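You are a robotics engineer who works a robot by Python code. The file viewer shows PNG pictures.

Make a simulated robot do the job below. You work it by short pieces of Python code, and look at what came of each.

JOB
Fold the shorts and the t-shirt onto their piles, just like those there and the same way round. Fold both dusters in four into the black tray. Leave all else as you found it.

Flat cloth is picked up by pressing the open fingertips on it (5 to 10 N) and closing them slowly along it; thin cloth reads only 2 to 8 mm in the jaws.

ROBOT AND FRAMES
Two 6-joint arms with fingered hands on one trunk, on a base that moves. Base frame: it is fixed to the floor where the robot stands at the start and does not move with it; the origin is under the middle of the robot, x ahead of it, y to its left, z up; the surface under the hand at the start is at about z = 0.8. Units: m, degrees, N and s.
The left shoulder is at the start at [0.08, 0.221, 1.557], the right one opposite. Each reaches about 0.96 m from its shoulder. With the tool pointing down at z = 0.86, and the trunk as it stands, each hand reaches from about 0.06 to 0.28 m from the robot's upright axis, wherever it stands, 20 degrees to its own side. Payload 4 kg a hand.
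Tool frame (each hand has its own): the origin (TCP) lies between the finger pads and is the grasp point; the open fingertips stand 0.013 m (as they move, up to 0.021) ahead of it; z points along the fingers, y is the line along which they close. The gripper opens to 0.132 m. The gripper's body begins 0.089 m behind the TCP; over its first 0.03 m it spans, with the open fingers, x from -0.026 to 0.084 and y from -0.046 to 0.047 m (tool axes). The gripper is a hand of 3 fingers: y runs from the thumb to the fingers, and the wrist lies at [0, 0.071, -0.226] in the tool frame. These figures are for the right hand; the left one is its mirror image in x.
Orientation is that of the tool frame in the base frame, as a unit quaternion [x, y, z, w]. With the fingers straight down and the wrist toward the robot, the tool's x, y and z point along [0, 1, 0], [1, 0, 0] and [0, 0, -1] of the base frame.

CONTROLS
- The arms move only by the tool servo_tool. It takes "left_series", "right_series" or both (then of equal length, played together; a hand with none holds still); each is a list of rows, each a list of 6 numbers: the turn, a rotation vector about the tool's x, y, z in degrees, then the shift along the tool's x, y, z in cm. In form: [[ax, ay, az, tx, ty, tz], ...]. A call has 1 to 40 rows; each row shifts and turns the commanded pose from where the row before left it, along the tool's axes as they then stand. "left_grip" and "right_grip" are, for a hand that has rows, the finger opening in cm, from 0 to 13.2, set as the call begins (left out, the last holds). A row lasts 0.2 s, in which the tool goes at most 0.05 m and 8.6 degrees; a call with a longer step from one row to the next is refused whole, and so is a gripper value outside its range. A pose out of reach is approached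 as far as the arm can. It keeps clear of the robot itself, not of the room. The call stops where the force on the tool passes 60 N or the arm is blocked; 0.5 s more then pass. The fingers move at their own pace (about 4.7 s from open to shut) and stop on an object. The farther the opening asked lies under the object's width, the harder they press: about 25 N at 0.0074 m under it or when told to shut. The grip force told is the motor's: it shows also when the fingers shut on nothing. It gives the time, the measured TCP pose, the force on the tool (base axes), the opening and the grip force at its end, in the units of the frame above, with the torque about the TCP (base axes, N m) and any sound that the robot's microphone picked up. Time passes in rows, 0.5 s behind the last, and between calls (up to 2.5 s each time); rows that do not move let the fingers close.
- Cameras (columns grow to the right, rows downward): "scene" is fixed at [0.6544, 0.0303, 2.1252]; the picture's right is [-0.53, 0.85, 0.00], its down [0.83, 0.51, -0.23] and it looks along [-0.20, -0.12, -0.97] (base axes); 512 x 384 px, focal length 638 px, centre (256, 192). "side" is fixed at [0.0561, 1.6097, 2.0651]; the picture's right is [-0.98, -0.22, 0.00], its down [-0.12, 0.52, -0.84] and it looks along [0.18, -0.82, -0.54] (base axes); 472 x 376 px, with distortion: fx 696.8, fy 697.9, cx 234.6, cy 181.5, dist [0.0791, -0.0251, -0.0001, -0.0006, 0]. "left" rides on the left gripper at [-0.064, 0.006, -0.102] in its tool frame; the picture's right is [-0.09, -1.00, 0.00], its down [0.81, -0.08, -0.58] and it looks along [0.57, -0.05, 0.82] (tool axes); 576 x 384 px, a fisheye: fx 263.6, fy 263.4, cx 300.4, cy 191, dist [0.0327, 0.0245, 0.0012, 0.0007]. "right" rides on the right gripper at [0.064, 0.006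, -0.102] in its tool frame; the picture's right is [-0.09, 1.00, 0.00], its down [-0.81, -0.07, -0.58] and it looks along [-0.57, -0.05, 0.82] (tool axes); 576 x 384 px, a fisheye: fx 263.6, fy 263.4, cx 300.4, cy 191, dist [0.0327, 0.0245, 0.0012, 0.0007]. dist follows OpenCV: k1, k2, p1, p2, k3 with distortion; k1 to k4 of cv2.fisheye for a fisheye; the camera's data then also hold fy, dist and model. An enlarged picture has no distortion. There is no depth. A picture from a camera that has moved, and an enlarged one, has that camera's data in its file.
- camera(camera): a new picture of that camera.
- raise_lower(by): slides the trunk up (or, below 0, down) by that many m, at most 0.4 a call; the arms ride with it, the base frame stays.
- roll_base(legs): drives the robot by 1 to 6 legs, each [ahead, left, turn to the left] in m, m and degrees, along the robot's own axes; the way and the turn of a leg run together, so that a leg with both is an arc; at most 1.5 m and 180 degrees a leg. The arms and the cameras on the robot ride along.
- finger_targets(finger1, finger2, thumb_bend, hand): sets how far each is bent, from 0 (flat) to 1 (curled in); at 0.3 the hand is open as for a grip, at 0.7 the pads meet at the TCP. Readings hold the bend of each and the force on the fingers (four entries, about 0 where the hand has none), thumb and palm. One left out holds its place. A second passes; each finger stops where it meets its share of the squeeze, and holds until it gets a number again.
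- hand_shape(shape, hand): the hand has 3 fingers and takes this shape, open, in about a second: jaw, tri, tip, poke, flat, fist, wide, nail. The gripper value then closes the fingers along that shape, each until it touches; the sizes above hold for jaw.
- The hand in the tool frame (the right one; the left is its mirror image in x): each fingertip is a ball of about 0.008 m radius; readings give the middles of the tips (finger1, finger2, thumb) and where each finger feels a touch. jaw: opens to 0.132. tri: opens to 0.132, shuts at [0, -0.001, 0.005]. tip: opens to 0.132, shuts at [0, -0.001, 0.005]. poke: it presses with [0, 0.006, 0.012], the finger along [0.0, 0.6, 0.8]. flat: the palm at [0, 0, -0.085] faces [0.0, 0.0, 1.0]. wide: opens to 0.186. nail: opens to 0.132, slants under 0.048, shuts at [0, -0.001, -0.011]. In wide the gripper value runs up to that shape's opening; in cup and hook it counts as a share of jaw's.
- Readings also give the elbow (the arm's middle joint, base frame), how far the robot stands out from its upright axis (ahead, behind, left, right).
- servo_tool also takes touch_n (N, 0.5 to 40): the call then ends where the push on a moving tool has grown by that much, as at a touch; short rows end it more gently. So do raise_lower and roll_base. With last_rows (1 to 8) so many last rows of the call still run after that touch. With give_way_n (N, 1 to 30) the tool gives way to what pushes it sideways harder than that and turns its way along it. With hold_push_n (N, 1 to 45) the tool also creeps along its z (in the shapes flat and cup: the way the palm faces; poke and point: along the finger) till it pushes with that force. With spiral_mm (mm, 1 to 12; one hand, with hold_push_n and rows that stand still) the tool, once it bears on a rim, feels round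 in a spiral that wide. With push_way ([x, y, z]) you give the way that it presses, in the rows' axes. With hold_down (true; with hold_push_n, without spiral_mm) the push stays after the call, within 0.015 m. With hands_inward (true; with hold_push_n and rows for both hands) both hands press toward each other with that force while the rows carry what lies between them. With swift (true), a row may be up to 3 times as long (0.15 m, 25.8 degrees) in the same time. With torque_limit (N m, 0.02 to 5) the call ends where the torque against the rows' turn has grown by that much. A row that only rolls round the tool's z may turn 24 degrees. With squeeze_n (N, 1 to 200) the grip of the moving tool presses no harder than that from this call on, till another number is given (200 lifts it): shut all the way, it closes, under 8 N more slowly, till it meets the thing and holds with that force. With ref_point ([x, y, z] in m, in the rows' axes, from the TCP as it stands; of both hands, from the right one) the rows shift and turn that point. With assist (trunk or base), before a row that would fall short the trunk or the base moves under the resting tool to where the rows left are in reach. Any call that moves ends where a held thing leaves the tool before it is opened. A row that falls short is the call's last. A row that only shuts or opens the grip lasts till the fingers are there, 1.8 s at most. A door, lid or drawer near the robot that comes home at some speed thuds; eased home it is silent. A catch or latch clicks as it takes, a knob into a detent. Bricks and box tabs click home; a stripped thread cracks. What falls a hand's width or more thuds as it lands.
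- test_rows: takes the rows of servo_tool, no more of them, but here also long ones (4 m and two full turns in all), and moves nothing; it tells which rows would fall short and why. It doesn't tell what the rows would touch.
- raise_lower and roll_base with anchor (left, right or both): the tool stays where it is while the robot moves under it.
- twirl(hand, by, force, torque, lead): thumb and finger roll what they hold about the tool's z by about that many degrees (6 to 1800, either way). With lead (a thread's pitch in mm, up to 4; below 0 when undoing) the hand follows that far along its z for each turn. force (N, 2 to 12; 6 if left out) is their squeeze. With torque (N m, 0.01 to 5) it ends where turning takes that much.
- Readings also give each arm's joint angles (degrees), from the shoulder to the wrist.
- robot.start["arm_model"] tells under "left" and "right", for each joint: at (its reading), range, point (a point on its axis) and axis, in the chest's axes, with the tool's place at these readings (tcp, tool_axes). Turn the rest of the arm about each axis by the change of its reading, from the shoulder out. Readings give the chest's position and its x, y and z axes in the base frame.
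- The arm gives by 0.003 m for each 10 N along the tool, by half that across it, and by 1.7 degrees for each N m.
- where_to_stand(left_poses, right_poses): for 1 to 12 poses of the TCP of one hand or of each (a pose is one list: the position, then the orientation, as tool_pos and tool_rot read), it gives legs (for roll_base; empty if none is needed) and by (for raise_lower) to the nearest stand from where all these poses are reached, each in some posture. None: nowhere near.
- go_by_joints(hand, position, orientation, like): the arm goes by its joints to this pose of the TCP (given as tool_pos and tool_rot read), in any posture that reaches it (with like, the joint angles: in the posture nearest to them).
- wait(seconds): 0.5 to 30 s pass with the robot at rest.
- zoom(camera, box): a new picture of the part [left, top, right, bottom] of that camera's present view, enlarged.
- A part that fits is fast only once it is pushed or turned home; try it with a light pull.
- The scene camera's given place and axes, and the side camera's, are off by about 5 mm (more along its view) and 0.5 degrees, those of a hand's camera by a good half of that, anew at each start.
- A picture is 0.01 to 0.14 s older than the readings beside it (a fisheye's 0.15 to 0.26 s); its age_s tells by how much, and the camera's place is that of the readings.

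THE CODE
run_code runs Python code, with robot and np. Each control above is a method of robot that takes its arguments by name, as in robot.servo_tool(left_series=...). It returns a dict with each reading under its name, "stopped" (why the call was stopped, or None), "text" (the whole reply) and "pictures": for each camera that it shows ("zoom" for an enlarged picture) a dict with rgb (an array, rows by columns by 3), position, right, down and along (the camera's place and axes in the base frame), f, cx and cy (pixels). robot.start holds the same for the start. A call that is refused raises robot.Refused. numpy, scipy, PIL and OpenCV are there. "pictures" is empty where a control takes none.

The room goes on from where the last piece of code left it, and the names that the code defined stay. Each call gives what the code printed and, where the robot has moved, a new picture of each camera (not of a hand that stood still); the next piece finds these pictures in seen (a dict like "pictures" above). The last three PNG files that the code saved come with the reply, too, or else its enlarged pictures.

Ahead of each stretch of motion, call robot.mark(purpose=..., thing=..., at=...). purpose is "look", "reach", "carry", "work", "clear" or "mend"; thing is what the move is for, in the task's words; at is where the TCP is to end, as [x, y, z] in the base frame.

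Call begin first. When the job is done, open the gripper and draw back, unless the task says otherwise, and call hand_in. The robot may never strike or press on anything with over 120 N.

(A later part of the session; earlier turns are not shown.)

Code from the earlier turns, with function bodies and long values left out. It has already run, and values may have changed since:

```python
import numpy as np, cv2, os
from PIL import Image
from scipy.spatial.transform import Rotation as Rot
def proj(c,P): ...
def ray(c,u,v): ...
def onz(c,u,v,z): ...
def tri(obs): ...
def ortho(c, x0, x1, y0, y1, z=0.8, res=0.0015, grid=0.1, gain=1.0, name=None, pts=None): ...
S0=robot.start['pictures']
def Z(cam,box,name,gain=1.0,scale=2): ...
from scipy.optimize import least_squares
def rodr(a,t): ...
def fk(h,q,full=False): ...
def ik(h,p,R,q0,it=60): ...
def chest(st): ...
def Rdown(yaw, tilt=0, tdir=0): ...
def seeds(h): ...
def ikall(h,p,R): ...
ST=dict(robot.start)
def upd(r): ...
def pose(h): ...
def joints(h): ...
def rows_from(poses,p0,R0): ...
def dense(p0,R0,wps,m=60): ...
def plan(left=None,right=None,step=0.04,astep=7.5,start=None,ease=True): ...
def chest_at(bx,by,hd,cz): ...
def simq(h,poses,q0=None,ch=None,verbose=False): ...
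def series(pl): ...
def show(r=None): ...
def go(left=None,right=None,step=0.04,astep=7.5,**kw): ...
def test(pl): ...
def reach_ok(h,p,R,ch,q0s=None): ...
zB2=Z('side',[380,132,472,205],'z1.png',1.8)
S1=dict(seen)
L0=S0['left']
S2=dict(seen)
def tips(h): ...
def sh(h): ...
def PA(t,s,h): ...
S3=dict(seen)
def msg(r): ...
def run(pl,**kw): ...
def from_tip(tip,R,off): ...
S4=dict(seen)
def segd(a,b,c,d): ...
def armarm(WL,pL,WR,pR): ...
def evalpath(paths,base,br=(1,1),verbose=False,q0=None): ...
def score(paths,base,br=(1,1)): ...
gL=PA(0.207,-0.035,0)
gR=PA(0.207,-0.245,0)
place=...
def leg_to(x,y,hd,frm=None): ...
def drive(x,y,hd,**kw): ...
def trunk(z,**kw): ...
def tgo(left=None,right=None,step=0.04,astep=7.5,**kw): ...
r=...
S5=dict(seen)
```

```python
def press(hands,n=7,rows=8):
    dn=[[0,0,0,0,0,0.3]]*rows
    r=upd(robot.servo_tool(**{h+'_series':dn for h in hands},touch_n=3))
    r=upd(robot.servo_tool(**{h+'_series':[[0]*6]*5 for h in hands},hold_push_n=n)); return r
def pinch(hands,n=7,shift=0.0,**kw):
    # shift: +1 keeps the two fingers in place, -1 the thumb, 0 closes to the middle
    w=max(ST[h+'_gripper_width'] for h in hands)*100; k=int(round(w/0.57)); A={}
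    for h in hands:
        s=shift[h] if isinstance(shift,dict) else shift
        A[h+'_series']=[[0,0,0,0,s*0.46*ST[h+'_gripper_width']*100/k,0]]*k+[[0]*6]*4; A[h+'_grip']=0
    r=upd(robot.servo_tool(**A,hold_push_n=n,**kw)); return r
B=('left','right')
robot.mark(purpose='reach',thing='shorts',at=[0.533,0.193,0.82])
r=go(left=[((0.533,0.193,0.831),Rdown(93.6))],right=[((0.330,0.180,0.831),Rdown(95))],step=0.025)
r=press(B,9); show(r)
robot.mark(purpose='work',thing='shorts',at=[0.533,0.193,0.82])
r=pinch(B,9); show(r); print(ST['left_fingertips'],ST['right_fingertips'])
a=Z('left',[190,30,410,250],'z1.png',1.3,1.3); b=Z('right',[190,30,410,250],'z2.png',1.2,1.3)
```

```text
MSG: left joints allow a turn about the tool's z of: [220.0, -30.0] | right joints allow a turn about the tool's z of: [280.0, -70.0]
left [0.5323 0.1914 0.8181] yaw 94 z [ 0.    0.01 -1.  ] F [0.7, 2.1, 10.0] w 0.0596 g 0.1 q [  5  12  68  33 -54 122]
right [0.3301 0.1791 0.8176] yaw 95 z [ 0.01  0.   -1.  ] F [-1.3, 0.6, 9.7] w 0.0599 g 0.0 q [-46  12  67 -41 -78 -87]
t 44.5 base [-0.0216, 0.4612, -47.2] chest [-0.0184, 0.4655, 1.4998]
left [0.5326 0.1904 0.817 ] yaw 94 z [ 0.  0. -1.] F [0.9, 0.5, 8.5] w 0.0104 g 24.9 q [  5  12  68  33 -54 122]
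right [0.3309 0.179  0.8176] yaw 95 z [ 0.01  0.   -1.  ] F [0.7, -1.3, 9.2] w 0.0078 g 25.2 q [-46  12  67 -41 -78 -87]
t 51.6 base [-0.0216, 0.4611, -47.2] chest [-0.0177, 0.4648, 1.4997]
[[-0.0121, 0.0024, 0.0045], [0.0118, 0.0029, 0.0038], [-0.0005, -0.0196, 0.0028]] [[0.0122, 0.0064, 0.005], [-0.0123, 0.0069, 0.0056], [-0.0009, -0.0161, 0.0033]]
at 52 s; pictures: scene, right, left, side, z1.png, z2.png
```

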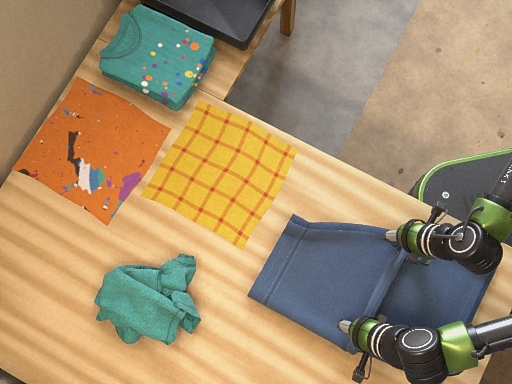

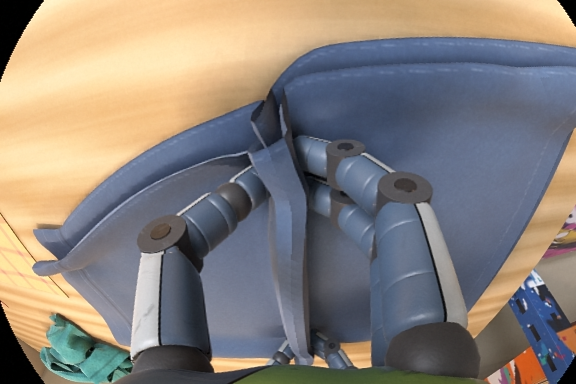

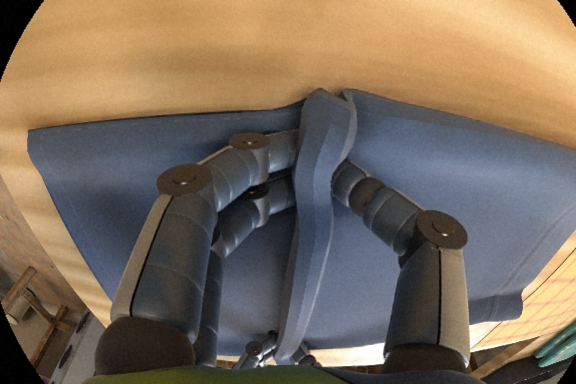

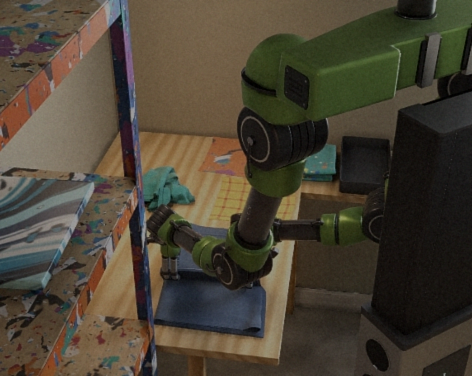

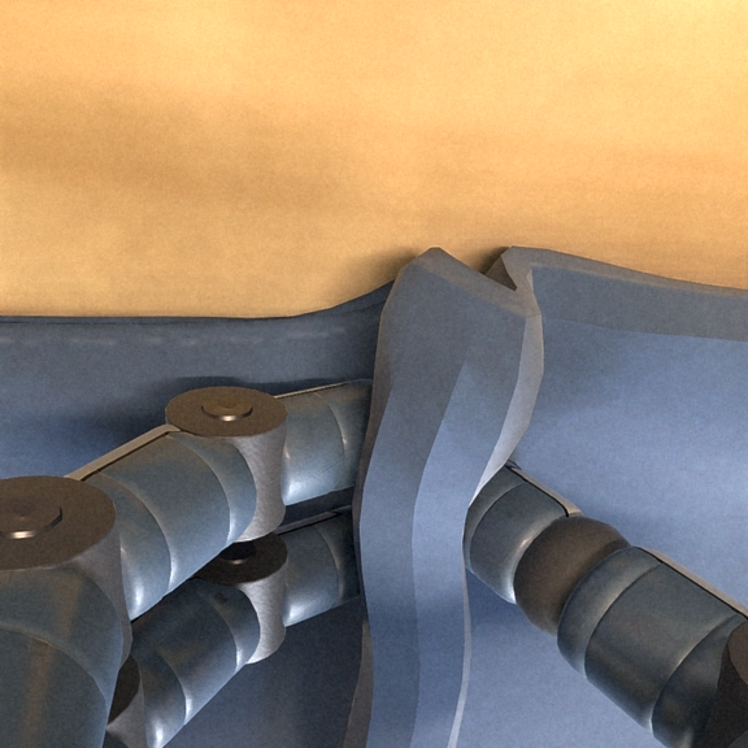

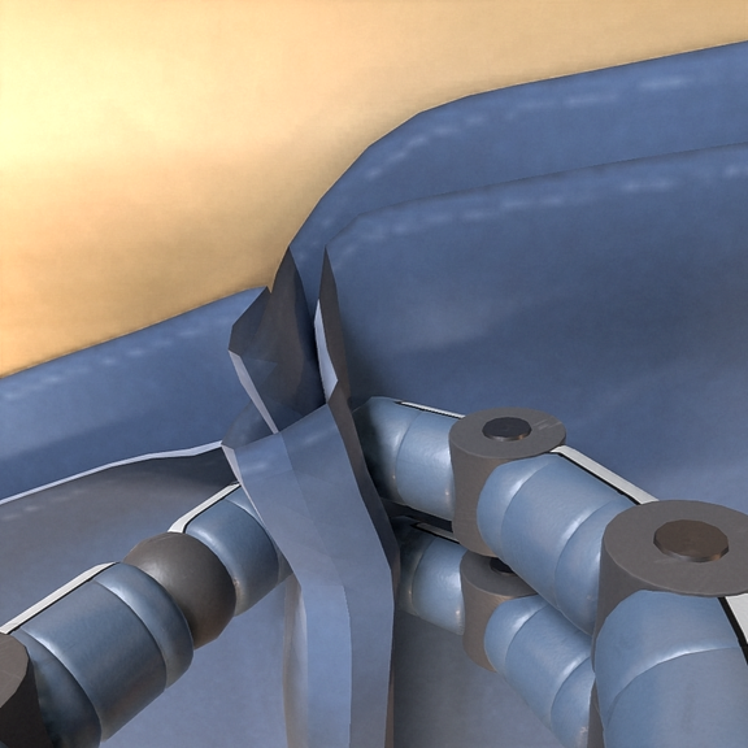

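```python
pL=pose('left')[0]; pR=pose('right')[0]
W=((0,-0.003,0.06,4),(-0.015,-0.025,0.18,14),(-0.045,-0.06,0.315,24))
robot.mark(purpose='carry',thing='shorts',at=(pL+W[-1][:3]).round(3).tolist())
r=tgo(left=[(pL+w[:3],Rdown(93.6,w[3],-86)) for w in W],right=[(pR+w[:3],Rdown(95,w[3],-86)) for w in W],step=0.025); show(r)
```

```text
MSG: left joints allow a turn about the tool's z of: [70.0, -20.0] | right joints allow a turn about the tool's z of: [20.0, -50.0]
left [0.4883 0.1308 1.127 ] yaw 94 z [ 0.02 -0.4  -0.91] F [0.2, 0.2, -1.4] w 0.0101 g 25.2 q [  3   8 118  39 -74 146]
right [0.2863 0.1183 1.1283] yaw 96 z [ 0.02 -0.4  -0.92] F [0.1, -1.1, -1.2] w 0.0076 g 25.0 q [ -50   10  117  -67 -104 -125]
t 55.6 base [-0.0216, 0.4611, -47.2] chest [-0.0162, 0.4635, 1.4996]
at 56 s; pictures: scene, right, left, side
```

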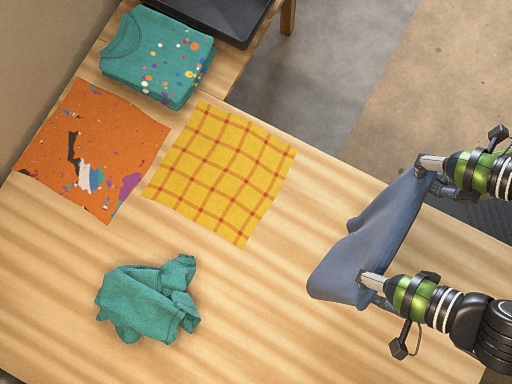

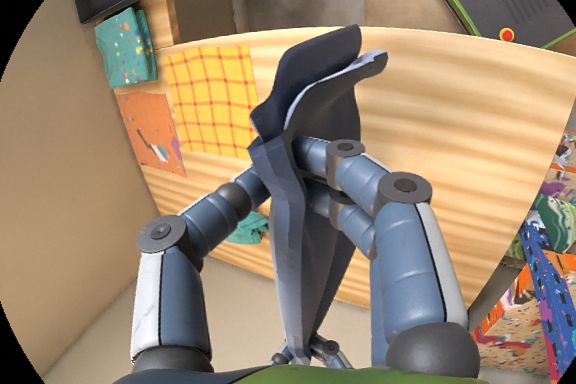

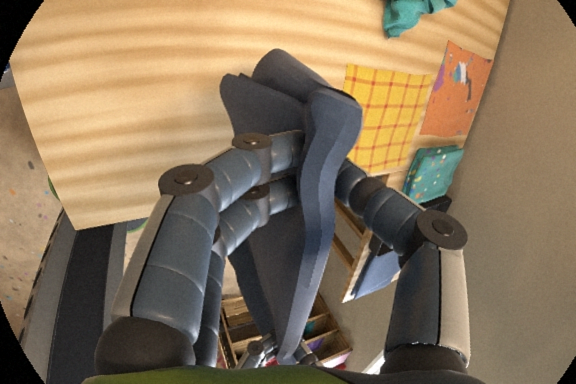

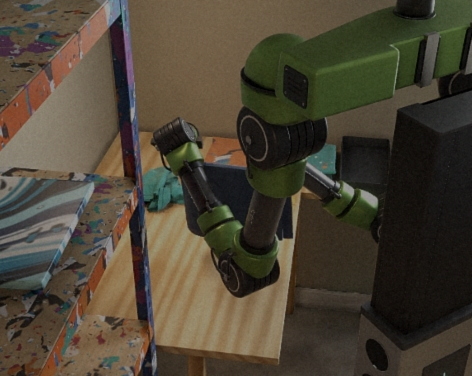

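```python
print(score(place,(-0.53,0.10,-47.2,1.5)))
robot.mark(purpose='carry',thing='shorts',at=[-0.02,-0.23,1.127])
r=drive(-0.53,0.10,-47.2); show(r)
S6=dict(seen)
```

```text
(np.float64(17.15981523749239), np.float64(0.18719938412497464))
left [-0.0111 -0.2279  1.1272] yaw 94 z [ 0.02 -0.4  -0.91] F [-0.1, -0.4, -1.3] w 0.0101 g 24.8 q [  3   8 118  39 -74 146]
right [-0.2131 -0.2411  1.1286] yaw 96 z [ 0.03 -0.4  -0.92] F [0.3, -1.3, -0.9] w 0.0076 g 25.5 q [ -50   10  117  -67 -104 -125]
t 60.9 base [-0.5168, 0.1051, -46.6] chest [-0.5167, 0.1027, 1.4996]
at 61 s; pictures: scene, right, left, side
```

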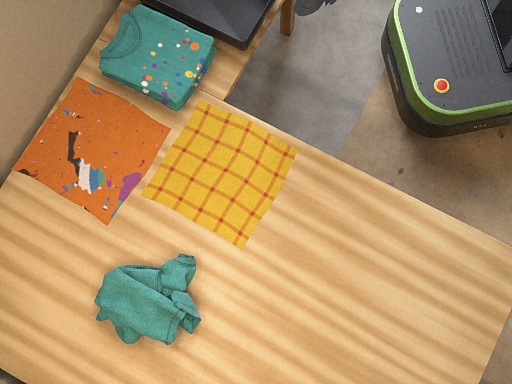

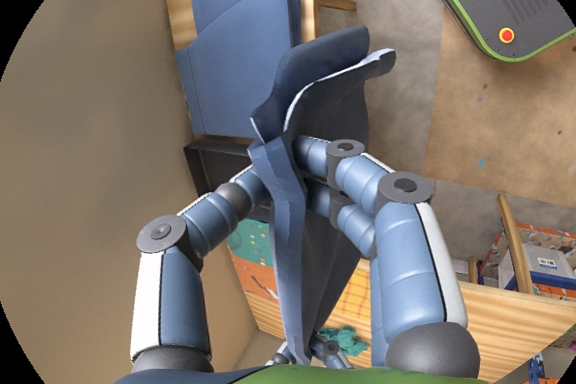

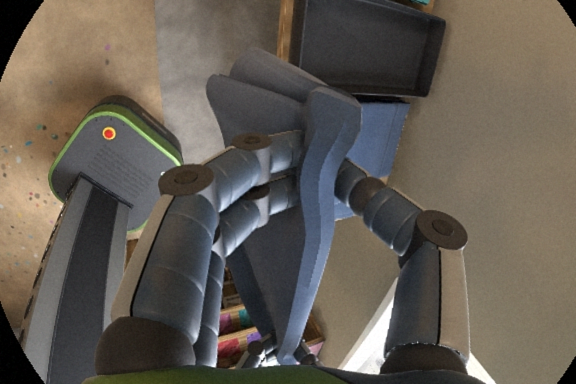

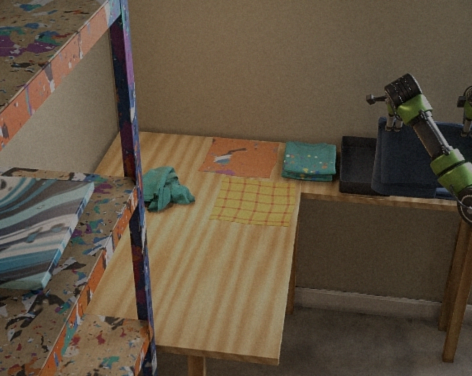

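```python
zR=Z('right',[140,0,380,200],'z1.png',1.2,1.7); zL=Z('left',[250,0,480,230],'z2.png',1.3,1.7); zS=Z('side',[330,90,472,215],'z3.png',2.0)
```

```text
at 63 s; pictures: z1.png, z2.png, z3.png
```

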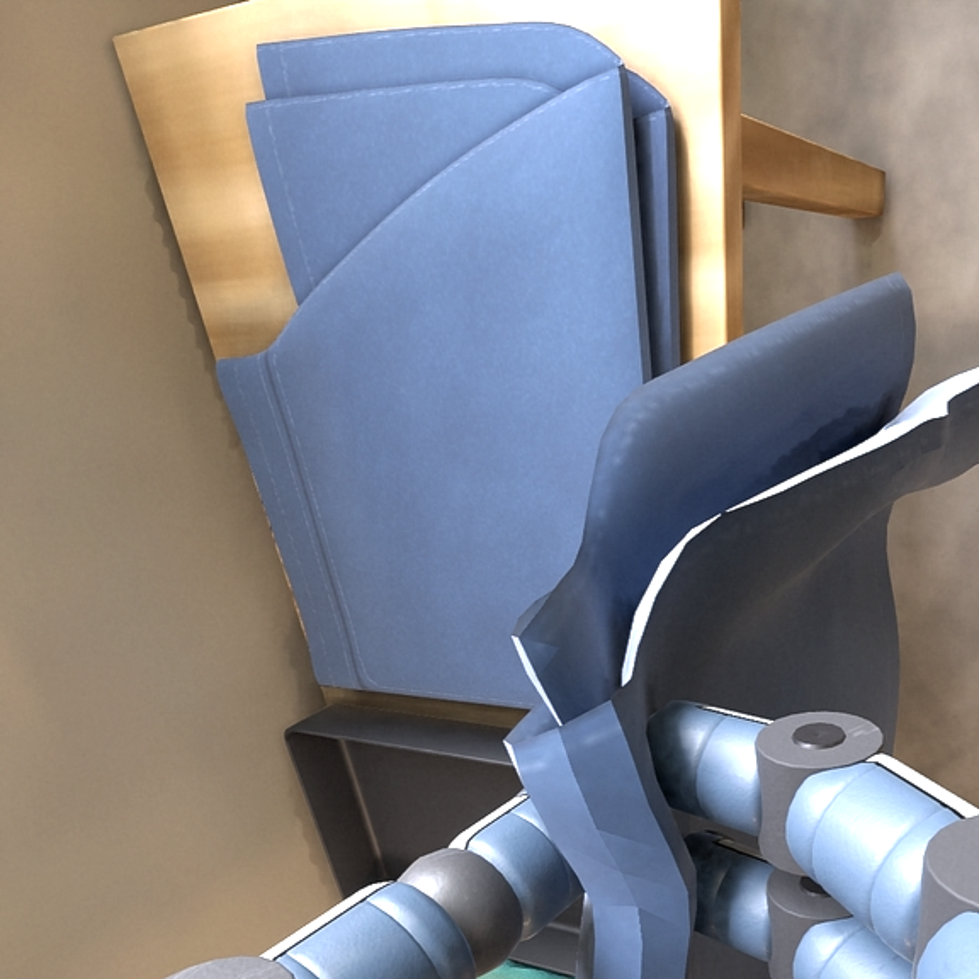

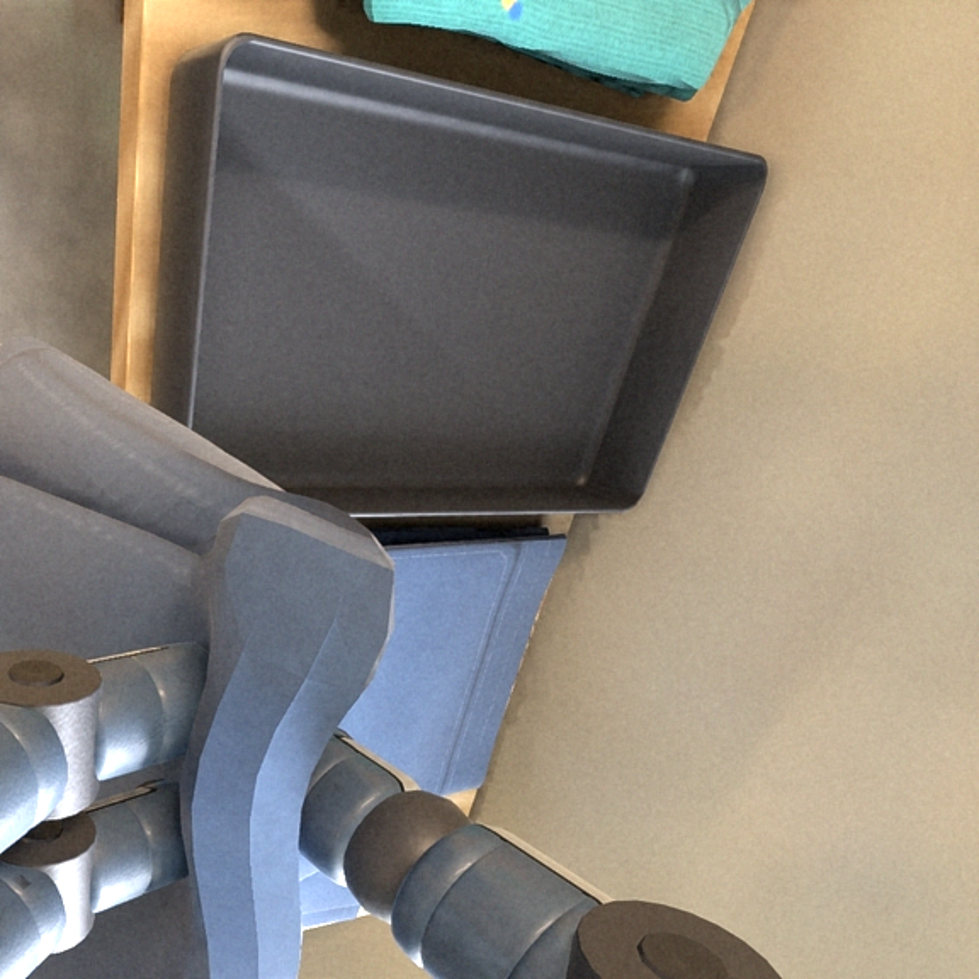

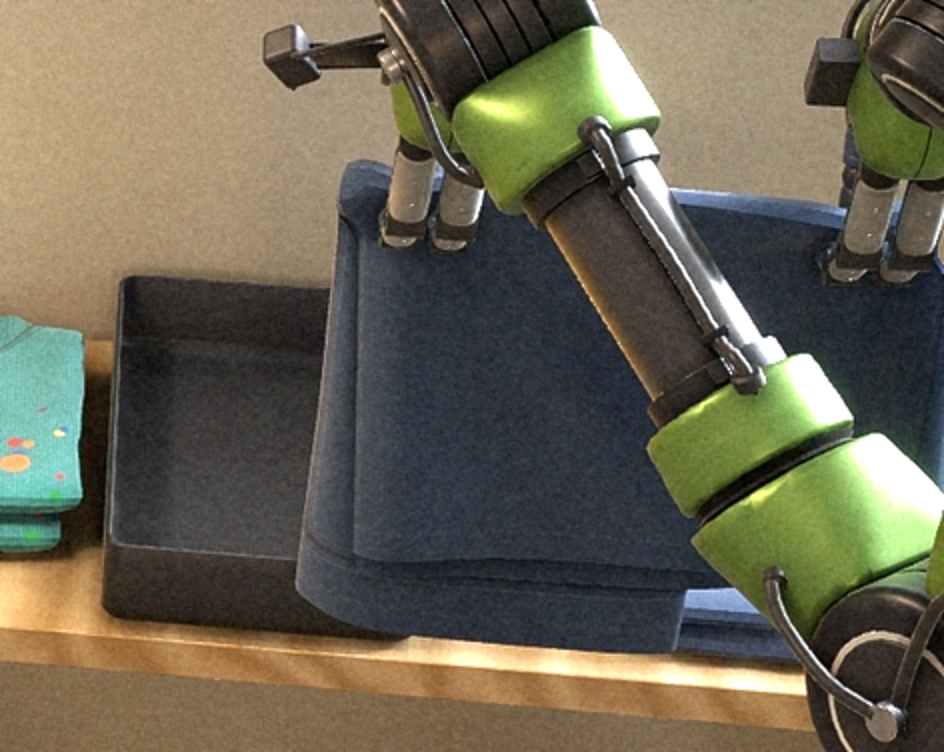

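```python
S6=dict(seen); k=1.7
print('waist mid corner',tri([(zR,317/k,683/k),(zL,566/k,537/k)]))
print('waist side corner',tri([(zR,218/k,361/k),(zL,487/k,783/k)]))
print('seam',tri([(zR,271/k,352/k),(zL,446/k,792/k)]))
print('tray far corner',tri([(zR,287/k,733/k),(zL,635/k,507/k)]))
for nm,(u,v) in dict(foldside=(620,65),foldmid=(640,380),hemtop=(246,103),hemlow=(258,45),lowfold=(668,106)).items(): print(nm,[onz(zR,u/k,v/k,z).round(3) for z in (0.815,0.83,0.84)])
print('table',[onz(zR,u/k,v/k,0.8).round(3) for u,v in ((114,37),(215,355),(722,100),(727,340))])
print('tray rim',[onz(zL,u/k,v/k,0.875).round(3) for u,v in ((235,37),(765,160),(637,510),(190,425))])
print('tray floor',[onz(zL,u/k,v/k,0.804).round(3) for u,v in ((685,178),(583,482))])
print('hang: waist side corner',tri([(zS,680/2,648/2),(S6['right'],330,90)]))
print('hang: waist mid corner',tri([(zS,298/2,590/2),(S6['left'],250,49)]))
print('hang: hem inner corner',tri([(zS,354/2,555/2),(S6['left'],211,76)]))
print('hang: fold end',tri([(zS,342/2,200/2),(S6['left'],318,87)]))
```

```text
waist mid corner (array([-0.04622659, -0.64506572,  0.82123917]), [0.0053608877271356615, 0.0053608877271357465])
waist side corner (array([-0.23603534, -0.6639147 ,  0.8169956 ]), [0.0014090330201674017, 0.0014090330201674583])
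seam (array([-0.24127301, -0.62479215,  0.81503406]), [0.0005943398729656254, 0.0005943398729655693])
tray far corner (array([-0.01881543, -0.65605407,  0.85069162]), [0.0036560706002662286, 0.0036560706002663253])
foldside [array([-0.343, -0.403,  0.815]), array([-0.341, -0.396,  0.83 ]), array([-0.339, -0.391,  0.84 ])]
foldmid [array([-0.236, -0.398,  0.815]), array([-0.238, -0.391,  0.83 ]), array([-0.239, -0.386,  0.84 ])]
hemtop [array([-0.342, -0.602,  0.815]), array([-0.339, -0.587,  0.83 ]), array([-0.338, -0.578,  0.84 ])]
hemlow [array([-0.36 , -0.587,  0.815]), array([-0.357, -0.573,  0.83 ]), array([-0.355, -0.563,  0.84 ])]
lowfold [array([-0.33 , -0.383,  0.815]), array([-0.328, -0.376,  0.83 ]), array([-0.327, -0.372,  0.84 ])]
table [array([-0.372, -0.694,  0.8  ]), array([-0.237, -0.687,  0.8  ]), array([-0.333, -0.366,  0.8  ]), array([-0.252, -0.361,  0.8  ])]
tray rim [array([ 0.121, -0.333,  0.875]), array([ 0.139, -0.605,  0.875]), array([-0.015, -0.621,  0.875]), array([ 0.003, -0.336,  0.875])]
tray floor [array([ 0.139, -0.64 ,  0.804]), array([-0.015, -0.653,  0.804])]
hang: waist side corner (array([-0.16940814, -0.32432614,  0.83037828]), [0.003994347196232161, 0.003994347196232027])
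hang: waist mid corner (array([ 0.02934967, -0.26043334,  0.8819376 ]), [0.004933729873542997, 0.004933729873542987])
hang: hem inner corner (array([ 0.00502638, -0.20699893,  0.94066415]), [0.005024542000293021, 0.0050245420002930285])
hang: fold end (array([ 0.03455033, -0.22583384,  1.12603021]), [0.002539570830018821, 0.002539570830018775])
at 63 s; pictures: none, as the robot has not moved
```

```python
def adj(c,x):
    c=dict(c); Rm=Rot.from_rotvec(x[3:6]).as_matrix(); c['position']=c['position']+x[:3]
    for k_ in('right','down','along'): c[k_]=Rm@c[k_]
    return c
def match(cA,cB,P,half=0.03,res=0.001,z=0.801,srch=0.03):
    a=ortho(cA,P[0]-half,P[0]+half,P[1]-half,P[1]+half,z,res).astype(np.float32); h2=half+srch
    b=ortho(cB,P[0]-h2,P[0]+h2,P[1]-h2,P[1]+h2,z,res).astype(np.float32)
    a=cv2.GaussianBlur(a,(0,0),1.2); b=cv2.GaussianBlur(b,(0,0),1.0)
    m=cv2.matchTemplate(b,a,cv2.TM_CCOEFF_NORMED); _,v,_,(j,i)=cv2.minMaxLoc(m)
    return v,np.array([P[0]+srch-i*res,P[1]+srch-j*res,z])
cands=[(S1['right'],(0.61,-0.38)),(S1['right'],(0.55,-0.46)),(S1['right'],(0.37,-0.38)),(S0['right'],(0.37,-0.60)),(S0['right'],(0.55,-0.47)),(S0['left'],(0.51,-0.115)),(S0['left'],(0.265,-0.125)),
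       (S4['right'],(0.51,-0.115)),(S4['right'],(0.265,-0.125)),(S3['right'],(0.51,-0.115))]
obsS=[];obsD=[]
for c,P in cands:
    v,Q=match(c,S6['scene'],P,srch=0.022); v2,Q2=match(c,S6['side'],P,srch=0.022); P3=np.r_[P,0.801]
    print(P,round(v,2),(Q-P3)[:2].round(3),round(v2,2),(Q2-P3)[:2].round(3))
    if v>0.8: obsS.append((P3,proj(S6['scene'],Q)))
    if v2>0.8: obsD.append((P3,proj(S6['side'],Q2)))
for c,P in [(S2['right'],(0.787,-0.058)),(L0,(0.394,-0.087)),(S1['left'],(0.572,0.213)),(S4['left'],(0.245,0.385))]:
    v,Q=match(c,S1['scene'] if P[1]<0.1 else S0['scene'],P,half=0.02,srch=0.022,z=0.803); v2,Q2=match(c,S1['side'],P,half=0.02,srch=0.022,z=0.803); P3=np.r_[P,0.803]
    print(P,round(v,2),(Q-P3)[:2].round(3),round(v2,2),(Q2-P3)[:2].round(3))
    if v>0.85: obsS.append((P3,proj(S6['scene'],Q)))
    if v2>0.85: obsD.append((P3,proj(S6['side'],Q2)))
def fit(c,obs):
    f=lambda x: np.r_[np.concatenate([(proj(adj(c,x),P)-uv)/1.0 for P,uv in obs]),x[:3]/0.006,x[3:]/np.radians(0.5)]
    s=least_squares(f,np.zeros(6),loss='soft_l1',x_scale=0.01); print(s.x.round(4),np.round(f(s.x)[:-6],1)); return s.x
CAL={'scene':fit(S6['scene'],obsS),'side':fit(S6['side'],obsD)}
```

```text
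(0.61, -0.38) 0.98 [0.005 0.02 ] 0.84 [0.018 0.014]
(0.55, -0.46) 0.98 [0.005 0.02 ] 0.91 [0.018 0.011]
(0.37, -0.38) 0.96 [0.004 0.02 ] 0.91 [0.016 0.013]
(0.37, -0.6) 0.93 [0.004 0.02 ] 0.78 [0.017 0.012]
(0.55, -0.47) 0.77 [0.006 0.02 ] 0.75 [0.019 0.011]
(0.51, -0.115) 0.98 [-0.003  0.017] 0.9 [0.007 0.01 ]
(0.265, -0.125) 0.78 [-0.007  0.017] 0.81 [0.003 0.01 ]
(0.51, -0.115) 0.16 [0.006 0.015] 0.31 [-0.022  0.018]
(0.265, -0.125) 0.48 [0.022 0.022] 0.26 [0.022 0.02 ]
(0.51, -0.115) 0.41 [-0.005  0.022] 0.33 [0.006 0.013]
(0.787, -0.058) 0.71 [-0.022  0.011] 0.55 [ 0.02  -0.004]
(0.394, -0.087) 0.99 [-0.003  0.018] 0.92 [0.009 0.004]
(0.572, 0.213) 0.99 [-0.003  0.021] 0.97 [0.006 0.014]
(0.245, 0.385) 0.65 [ 0.004 -0.014] 0.94 [0.011 0.007]
[ 0.0001 -0.0028 -0.0037 -0.0133 -0.0007 -0.0088] [ 0.9 -0.9  0.6 -0.5 -0.3 -0.8 -0.4  0.5  0.   1.7 -0.6  0.9 -0.1 -0.2]
[ 0.0003 -0.0012  0.0009 -0.0011 -0.0014 -0.0084] [ 1.5  0.1  1.   0.5  0.8 -0.2 -1.4  0.1 -2.8 -0.6 -1.1  1.  -0.4 -0.9  1.3  0.1]
at 63 s; pictures: none, as the robot has not moved
```

```python
def cal(c):
    if c.get('cal'): return c
    for k_ in CAL:
        if np.linalg.norm(c['position']-S0[k_]['position'])<1e-3:
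            c=adj(c,CAL[k_]); c['cal']=True; return c
    return c
def Z(cam,box,name,gain=1.0,scale=2):
    r=robot.zoom(camera=cam,box=box); c=r['pictures']['zoom']
    im=np.clip(c['rgb'].astype(float)*gain,0,255).astype(np.uint8)
    I=Image.fromarray(im); I=I.resize((int(I.width*scale),int(I.height*scale)),Image.BICUBIC); I.save(name); return cal(c)
zS=cal(zS)
zL2=Z('left',[190,30,380,220],'z1.png',2.0,1.5); zR2=Z('right',[240,10,410,330],'z2.png',2.0,1.5); zC2=Z('scene',[280,0,360,50],'z3.png',1.5,1.5)
print('hang: waist mid corner',tri([(zS,298/2,590/2),(S6['left'],250,49)]))
print('hang: hem inner corner',tri([(zS,354/2,555/2),(S6['left'],211,76)]))
print('hang: fold end',tri([(zS,342/2,200/2),(S6['left'],318,87)]))
for y in (-0.22,-0.25,-0.28):
    d=ray(zS,680/2,648/2); P=zS['position']+d*(y-zS['position'][1])/d[1]; print(P.round(3),proj(S6['right'],P).round())
print('pile by side cam',[onz(cal(zB2),u/2,v/2,0.826).round(3) for u,v in ((185,171),(730,208),(220,574),(944,636))])
```

```text
hang: waist mid corner (array([ 0.02262876, -0.25990517,  0.88584555]), [0.0020859609332604897, 0.002085960933260494])
hang: hem inner corner (array([-0.00158374, -0.20755341,  0.94271332]), [0.0018790593238413556, 0.001879059323841355])
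hang: fold end (array([ 0.02751519, -0.22741815,  1.12677225]), [0.004569723975750587, 0.004569723975750711])
[-0.167 -0.22   0.902] [390. 120.]
[-0.171 -0.25   0.883] [370. 108.]
[-0.174 -0.28   0.864] [352.  98.]
pile by side cam [array([-0.06 , -0.636,  0.826]), array([-0.243, -0.649,  0.826]), array([-0.075, -0.377,  0.826]), array([-0.296, -0.388,  0.826])]
at 63 s; pictures: z1.png, z2.png, z3.png
```

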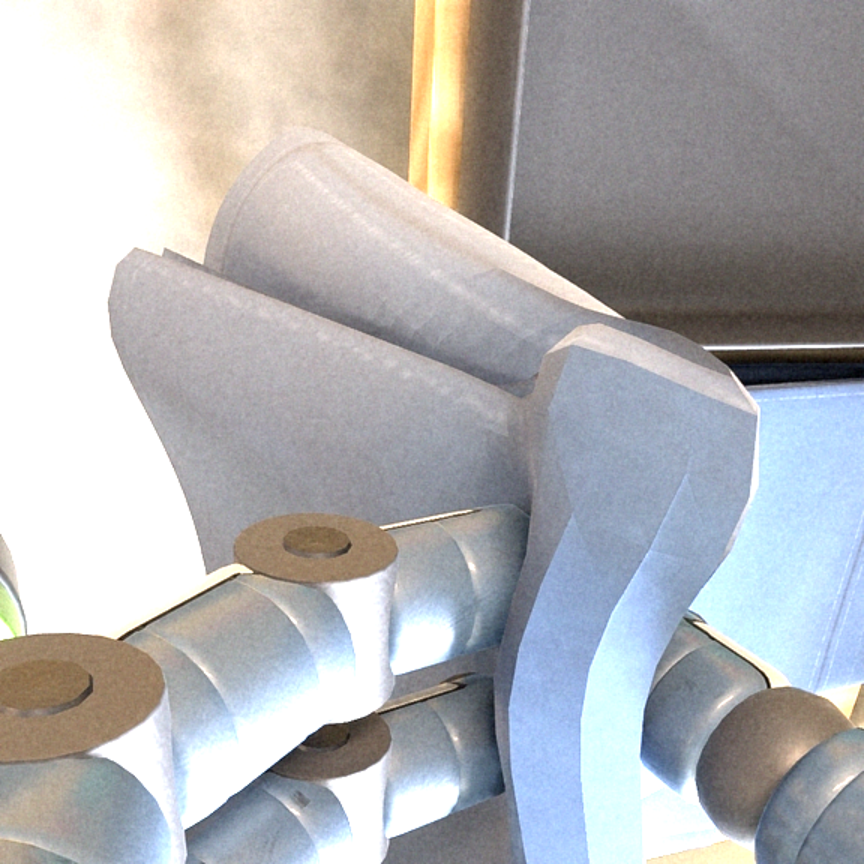

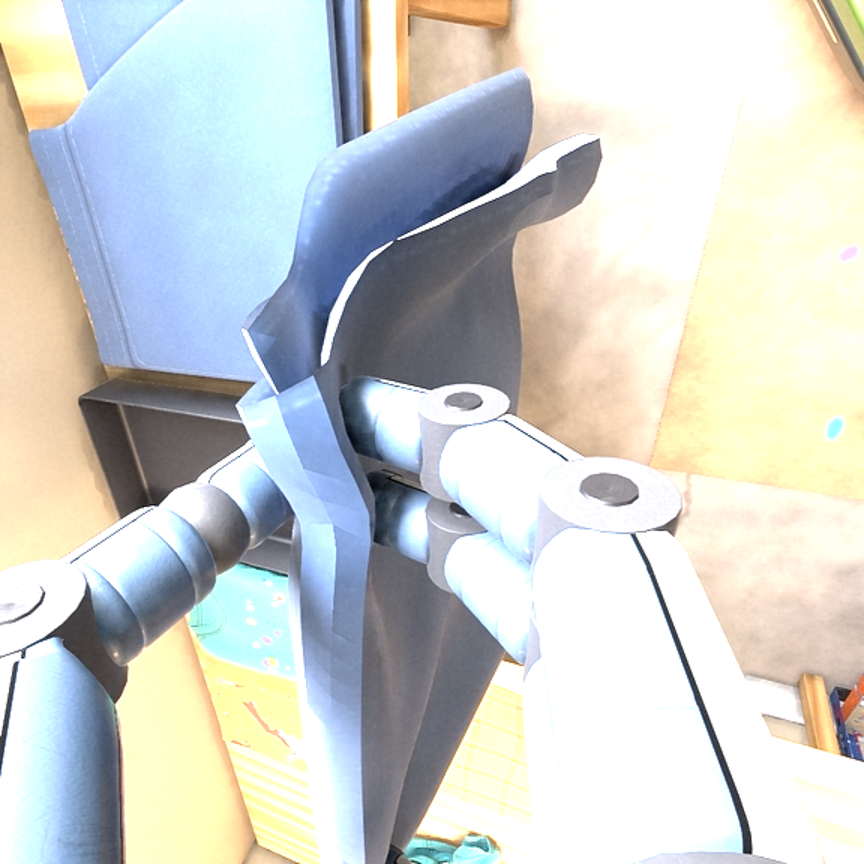

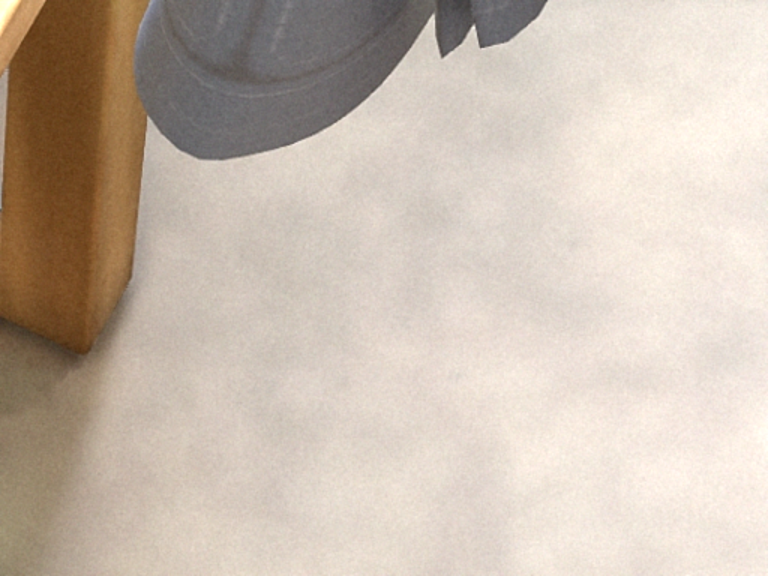

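```python
dLR=pose('right')[0]-pose('left')[0]; dLR[2]=0; print(dLR)
def pair(x,y,z,t,yl=93.6,yr=95): 
    p=np.array([x,y,z]); return (p,Rdown(yl,t,-86.4)),(p+dLR,Rdown(yr,t,-86.4))
W=[pair(-0.085,-0.34,1.122,30),pair(-0.095,-0.52,1.11,37),pair(-0.092,-0.62,1.098,40)]
robot.mark(purpose='carry',thing='shorts',at=W[-1][0][0].round(3).tolist())
r=tgo(left=[w[0] for w in W],right=[w[1] for w in W],step=0.025); show(r)
zS=Z('side',[340,70,472,205],'z3.png',2.0)
```

```text
[-0.202  -0.0132  0.    ]
MSG: left joints allow a turn about the tool's z of: [40.0, 0.0] | right joints allow a turn about the tool's z of: [110.0, -20.0]
left [-0.0912 -0.619   1.0979] yaw 94 z [ 0.04 -0.64 -0.76] F [-0.1, -0.3, -1.5] w 0.0101 g 24.7 q [-26  48  40  61 -16 117]
right [-0.2936 -0.6329  1.0989] yaw 95 z [ 0.04 -0.64 -0.77] F [0.6, -2.1, -0.9] w 0.0078 g 24.7 q [  -1   13   98  -56  -50 -129]
t 68.2 base [-0.5168, 0.1051, -46.6] chest [-0.5164, 0.1, 1.4996]
at 69 s; pictures: scene, right, left, side, z3.png
```

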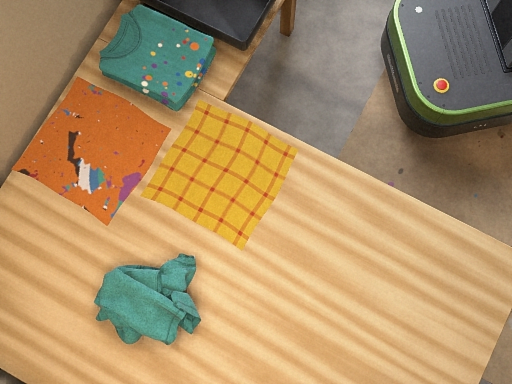

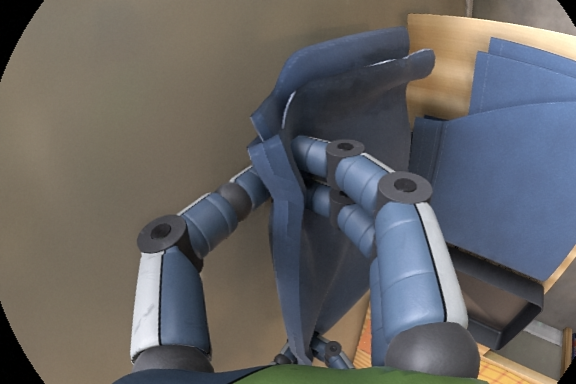

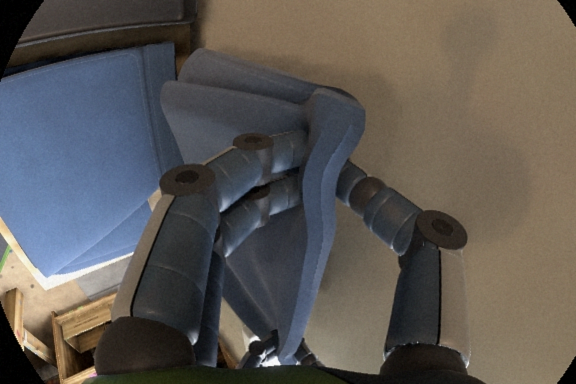

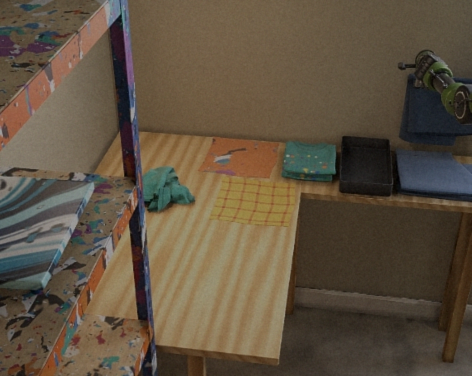

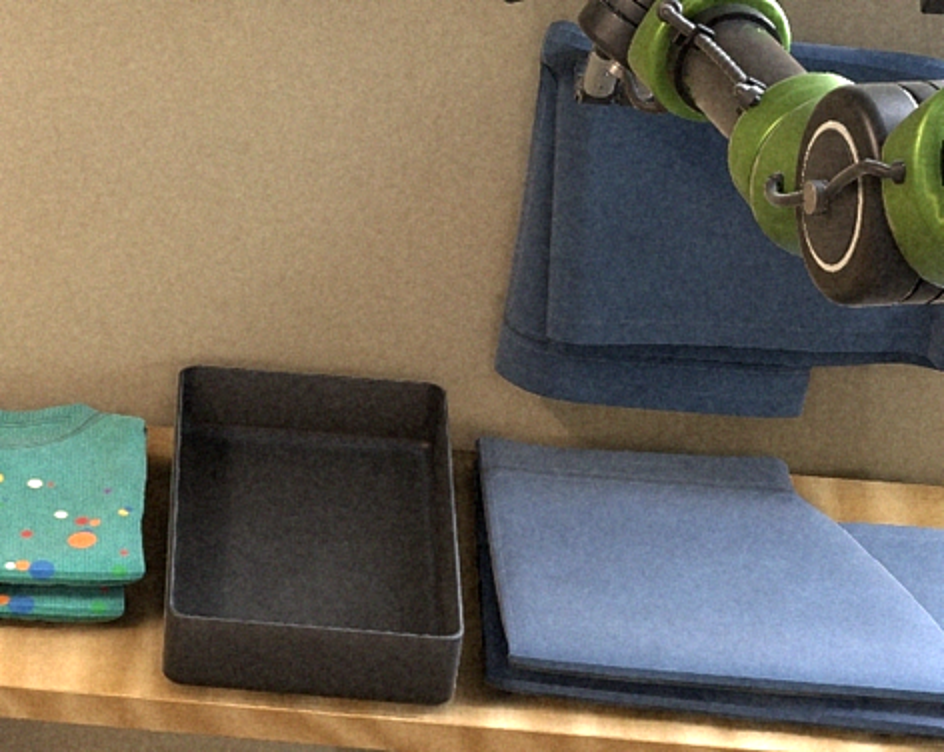

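```python
S7=dict(seen)
print('waist mid corner',tri([(zS,497/2,368/2),(S7['left'],200,49)]))
print('hem inner corner',tri([(zS,547/2,340/2),(S7['left'],165,82)]))
print('hem outer corner',tri([(zS,940/2,366/2),(S7['right'],432,52)]))
print('waist side',[ (zS['position']+ray(zS,403,207)*(y-zS['position'][1])/ray(zS,403,207)[1]).round(3) for y in (-0.65,-0.68)])
print('pile corners',tri([(zS,478/2,438/2),(S7['left'],174,43)]),tri([(zS,788/2,458/2),(S7['right'],414,117)]))
print('table far edge',onz(S7['left'],190,35,0.8),onz(S7['right'],409,15,0.8))
a=Z('left',[120,10,330,220],'z1.png',1.8,1.4); b=Z('right',[270,0,500,230],'z2.png',1.5,1.4)
```

```text
waist mid corner (array([-0.05626957, -0.65776203,  0.86493124]), [0.0034385402488475996, 0.0034385402488476143])
hem inner corner (array([-0.0818983 , -0.60465591,  0.91552796]), [0.0027324713157615877, 0.0027324713157616067])
hem outer corner (array([-0.32896578, -0.63274435,  0.90763386]), [0.006810349025491929, 0.006810349025491927])
waist side [array([-0.252, -0.65 ,  0.858]), array([-0.256, -0.68 ,  0.842])]
pile corners (array([-0.05020726, -0.63807211,  0.8238177 ]), [0.002870523750134169, 0.0028705237501341616]) (array([-0.24174843, -0.65756355,  0.82434294]), [0.00557311879205027, 0.005573118792050169])
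table far edge [-0.03784671 -0.66655624  0.8       ] [-0.3695984  -0.69349433  0.8       ]
at 71 s; pictures: z1.png, z2.png
```

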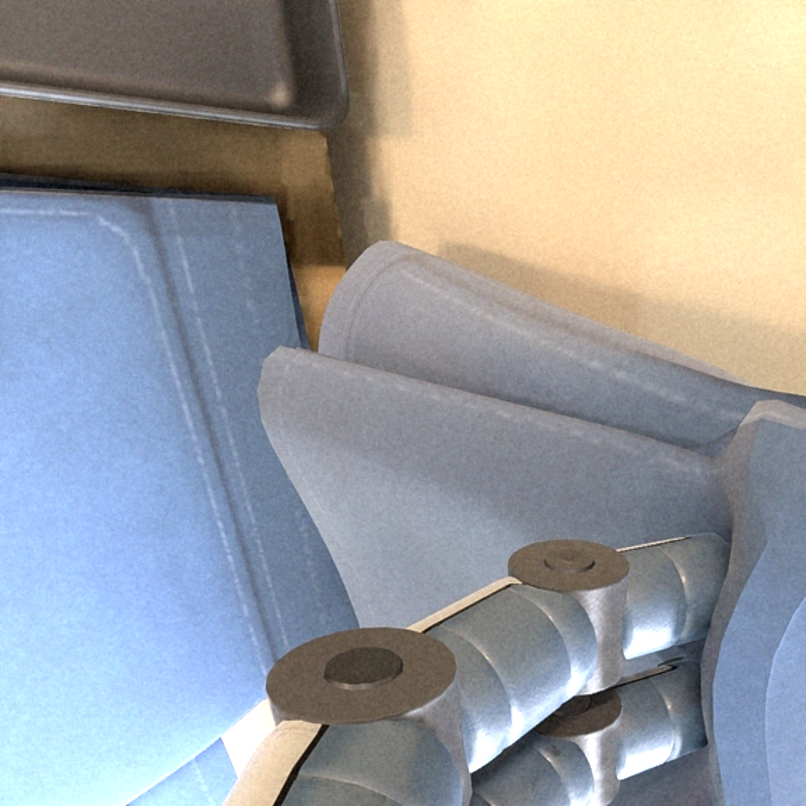

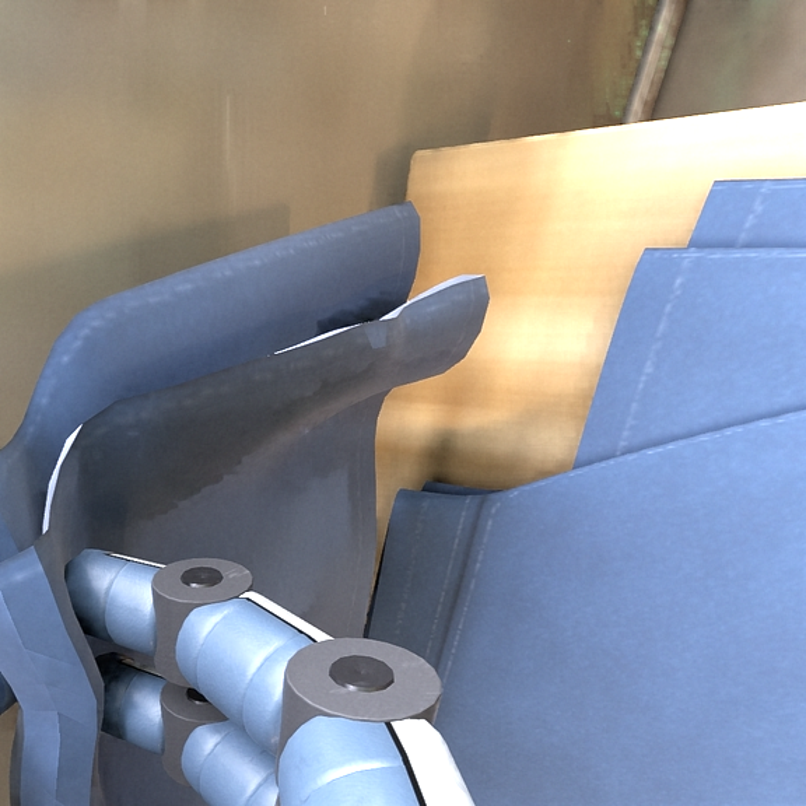

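```python
W=[pair(-0.086,-0.613,1.047,40),pair(-0.087,-0.596,1.008,40),pair(-0.091,-0.53,0.955,38),pair(-0.096,-0.462,0.90,36)]
robot.mark(purpose='carry',thing='shorts',at=W[-1][0][0].round(3).tolist())
r=tgo(left=[w[0] for w in W],right=[w[1] for w in W],step=0.014); show(r)
zS=Z('side',[370,100,472,205],'z3.png',2.0)
```

```text
left hand would fall short: row 6 (row 6: the arm is stretched; short by 0.007 m and 0.0 degrees; another posture of the arm reaches the last pose; with assist the robot looks for a place from which the rows are in reach)
left fingertips at the last pose, as now bent (base frame): [[-0.084, -0.462, 0.898], [-0.108, -0.464, 0.896], [-0.095, -0.479, 0.909]]
right fingertips at the last pose, as now bent (base frame): [[-0.311, -0.475, 0.892], [-0.287, -0.473, 0.891], [-0.297, -0.49, 0.906]]
Traceback (most recent call last):
  File "code39", line 4, in <module>
    r=tgo(left=[w[0] for w in W],right=[w[1] for w in W],step=0.014); show(r)
  File "code28", line 14, in tgo
    if not t['text'].startswith('every'): print(t['text'][:700]); raise RuntimeError('rows fall short')
                                                                  ^^^^^^^^^^^^^^^^^^^^^^^^^^^^^^^^^^^^^
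RuntimeError: rows fall short
at 71 s; pictures: scene, side
```

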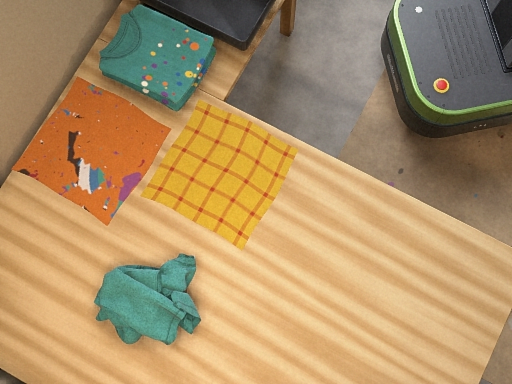

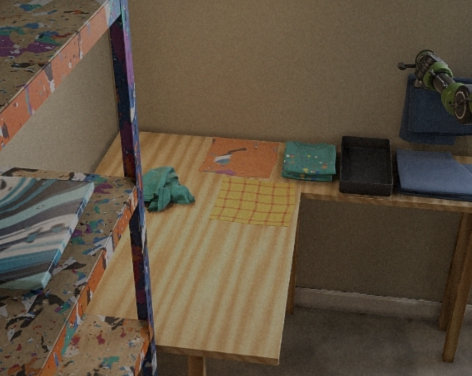

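```python
robot.mark(purpose='carry',thing='shorts',at=W[-1][0][0].round(3).tolist())
r=trunk(1.4996-0.05)
W=[pair(-0.087,-0.596,1.008,40),pair(-0.091,-0.53,0.955,37),pair(-0.096,-0.462,0.90,33)]
r=tgo(left=[w[0] for w in W],right=[w[1] for w in W],step=0.014); show(r)
zS=Z('side',[370,100,472,205],'z3.png',2.0)
```

```text
MSG: left joints allow a turn about the tool's z of: [320.0, 0.0] | right joints allow a turn about the tool's z of: [100.0, -40.0]
left [-0.0954 -0.4622  0.8997] yaw 94 z [ 0.03 -0.54 -0.84] F [-0.3, -0.6, -0.3] w 0.0101 g 25.8 q [-21  22  63  55 -22 121]
right [-0.2979 -0.4756  0.8995] yaw 95 z [ 0.03 -0.55 -0.84] F [-0.1, -2.1, -0.1] w 0.0078 g 25.0 q [ -16   -3   95  -68  -57 -105]
t 77.4 base [-0.5168, 0.1051, -46.6] chest [-0.5171, 0.1017, 1.45]
at 77 s; pictures: scene, right, left, side, z3.png
```

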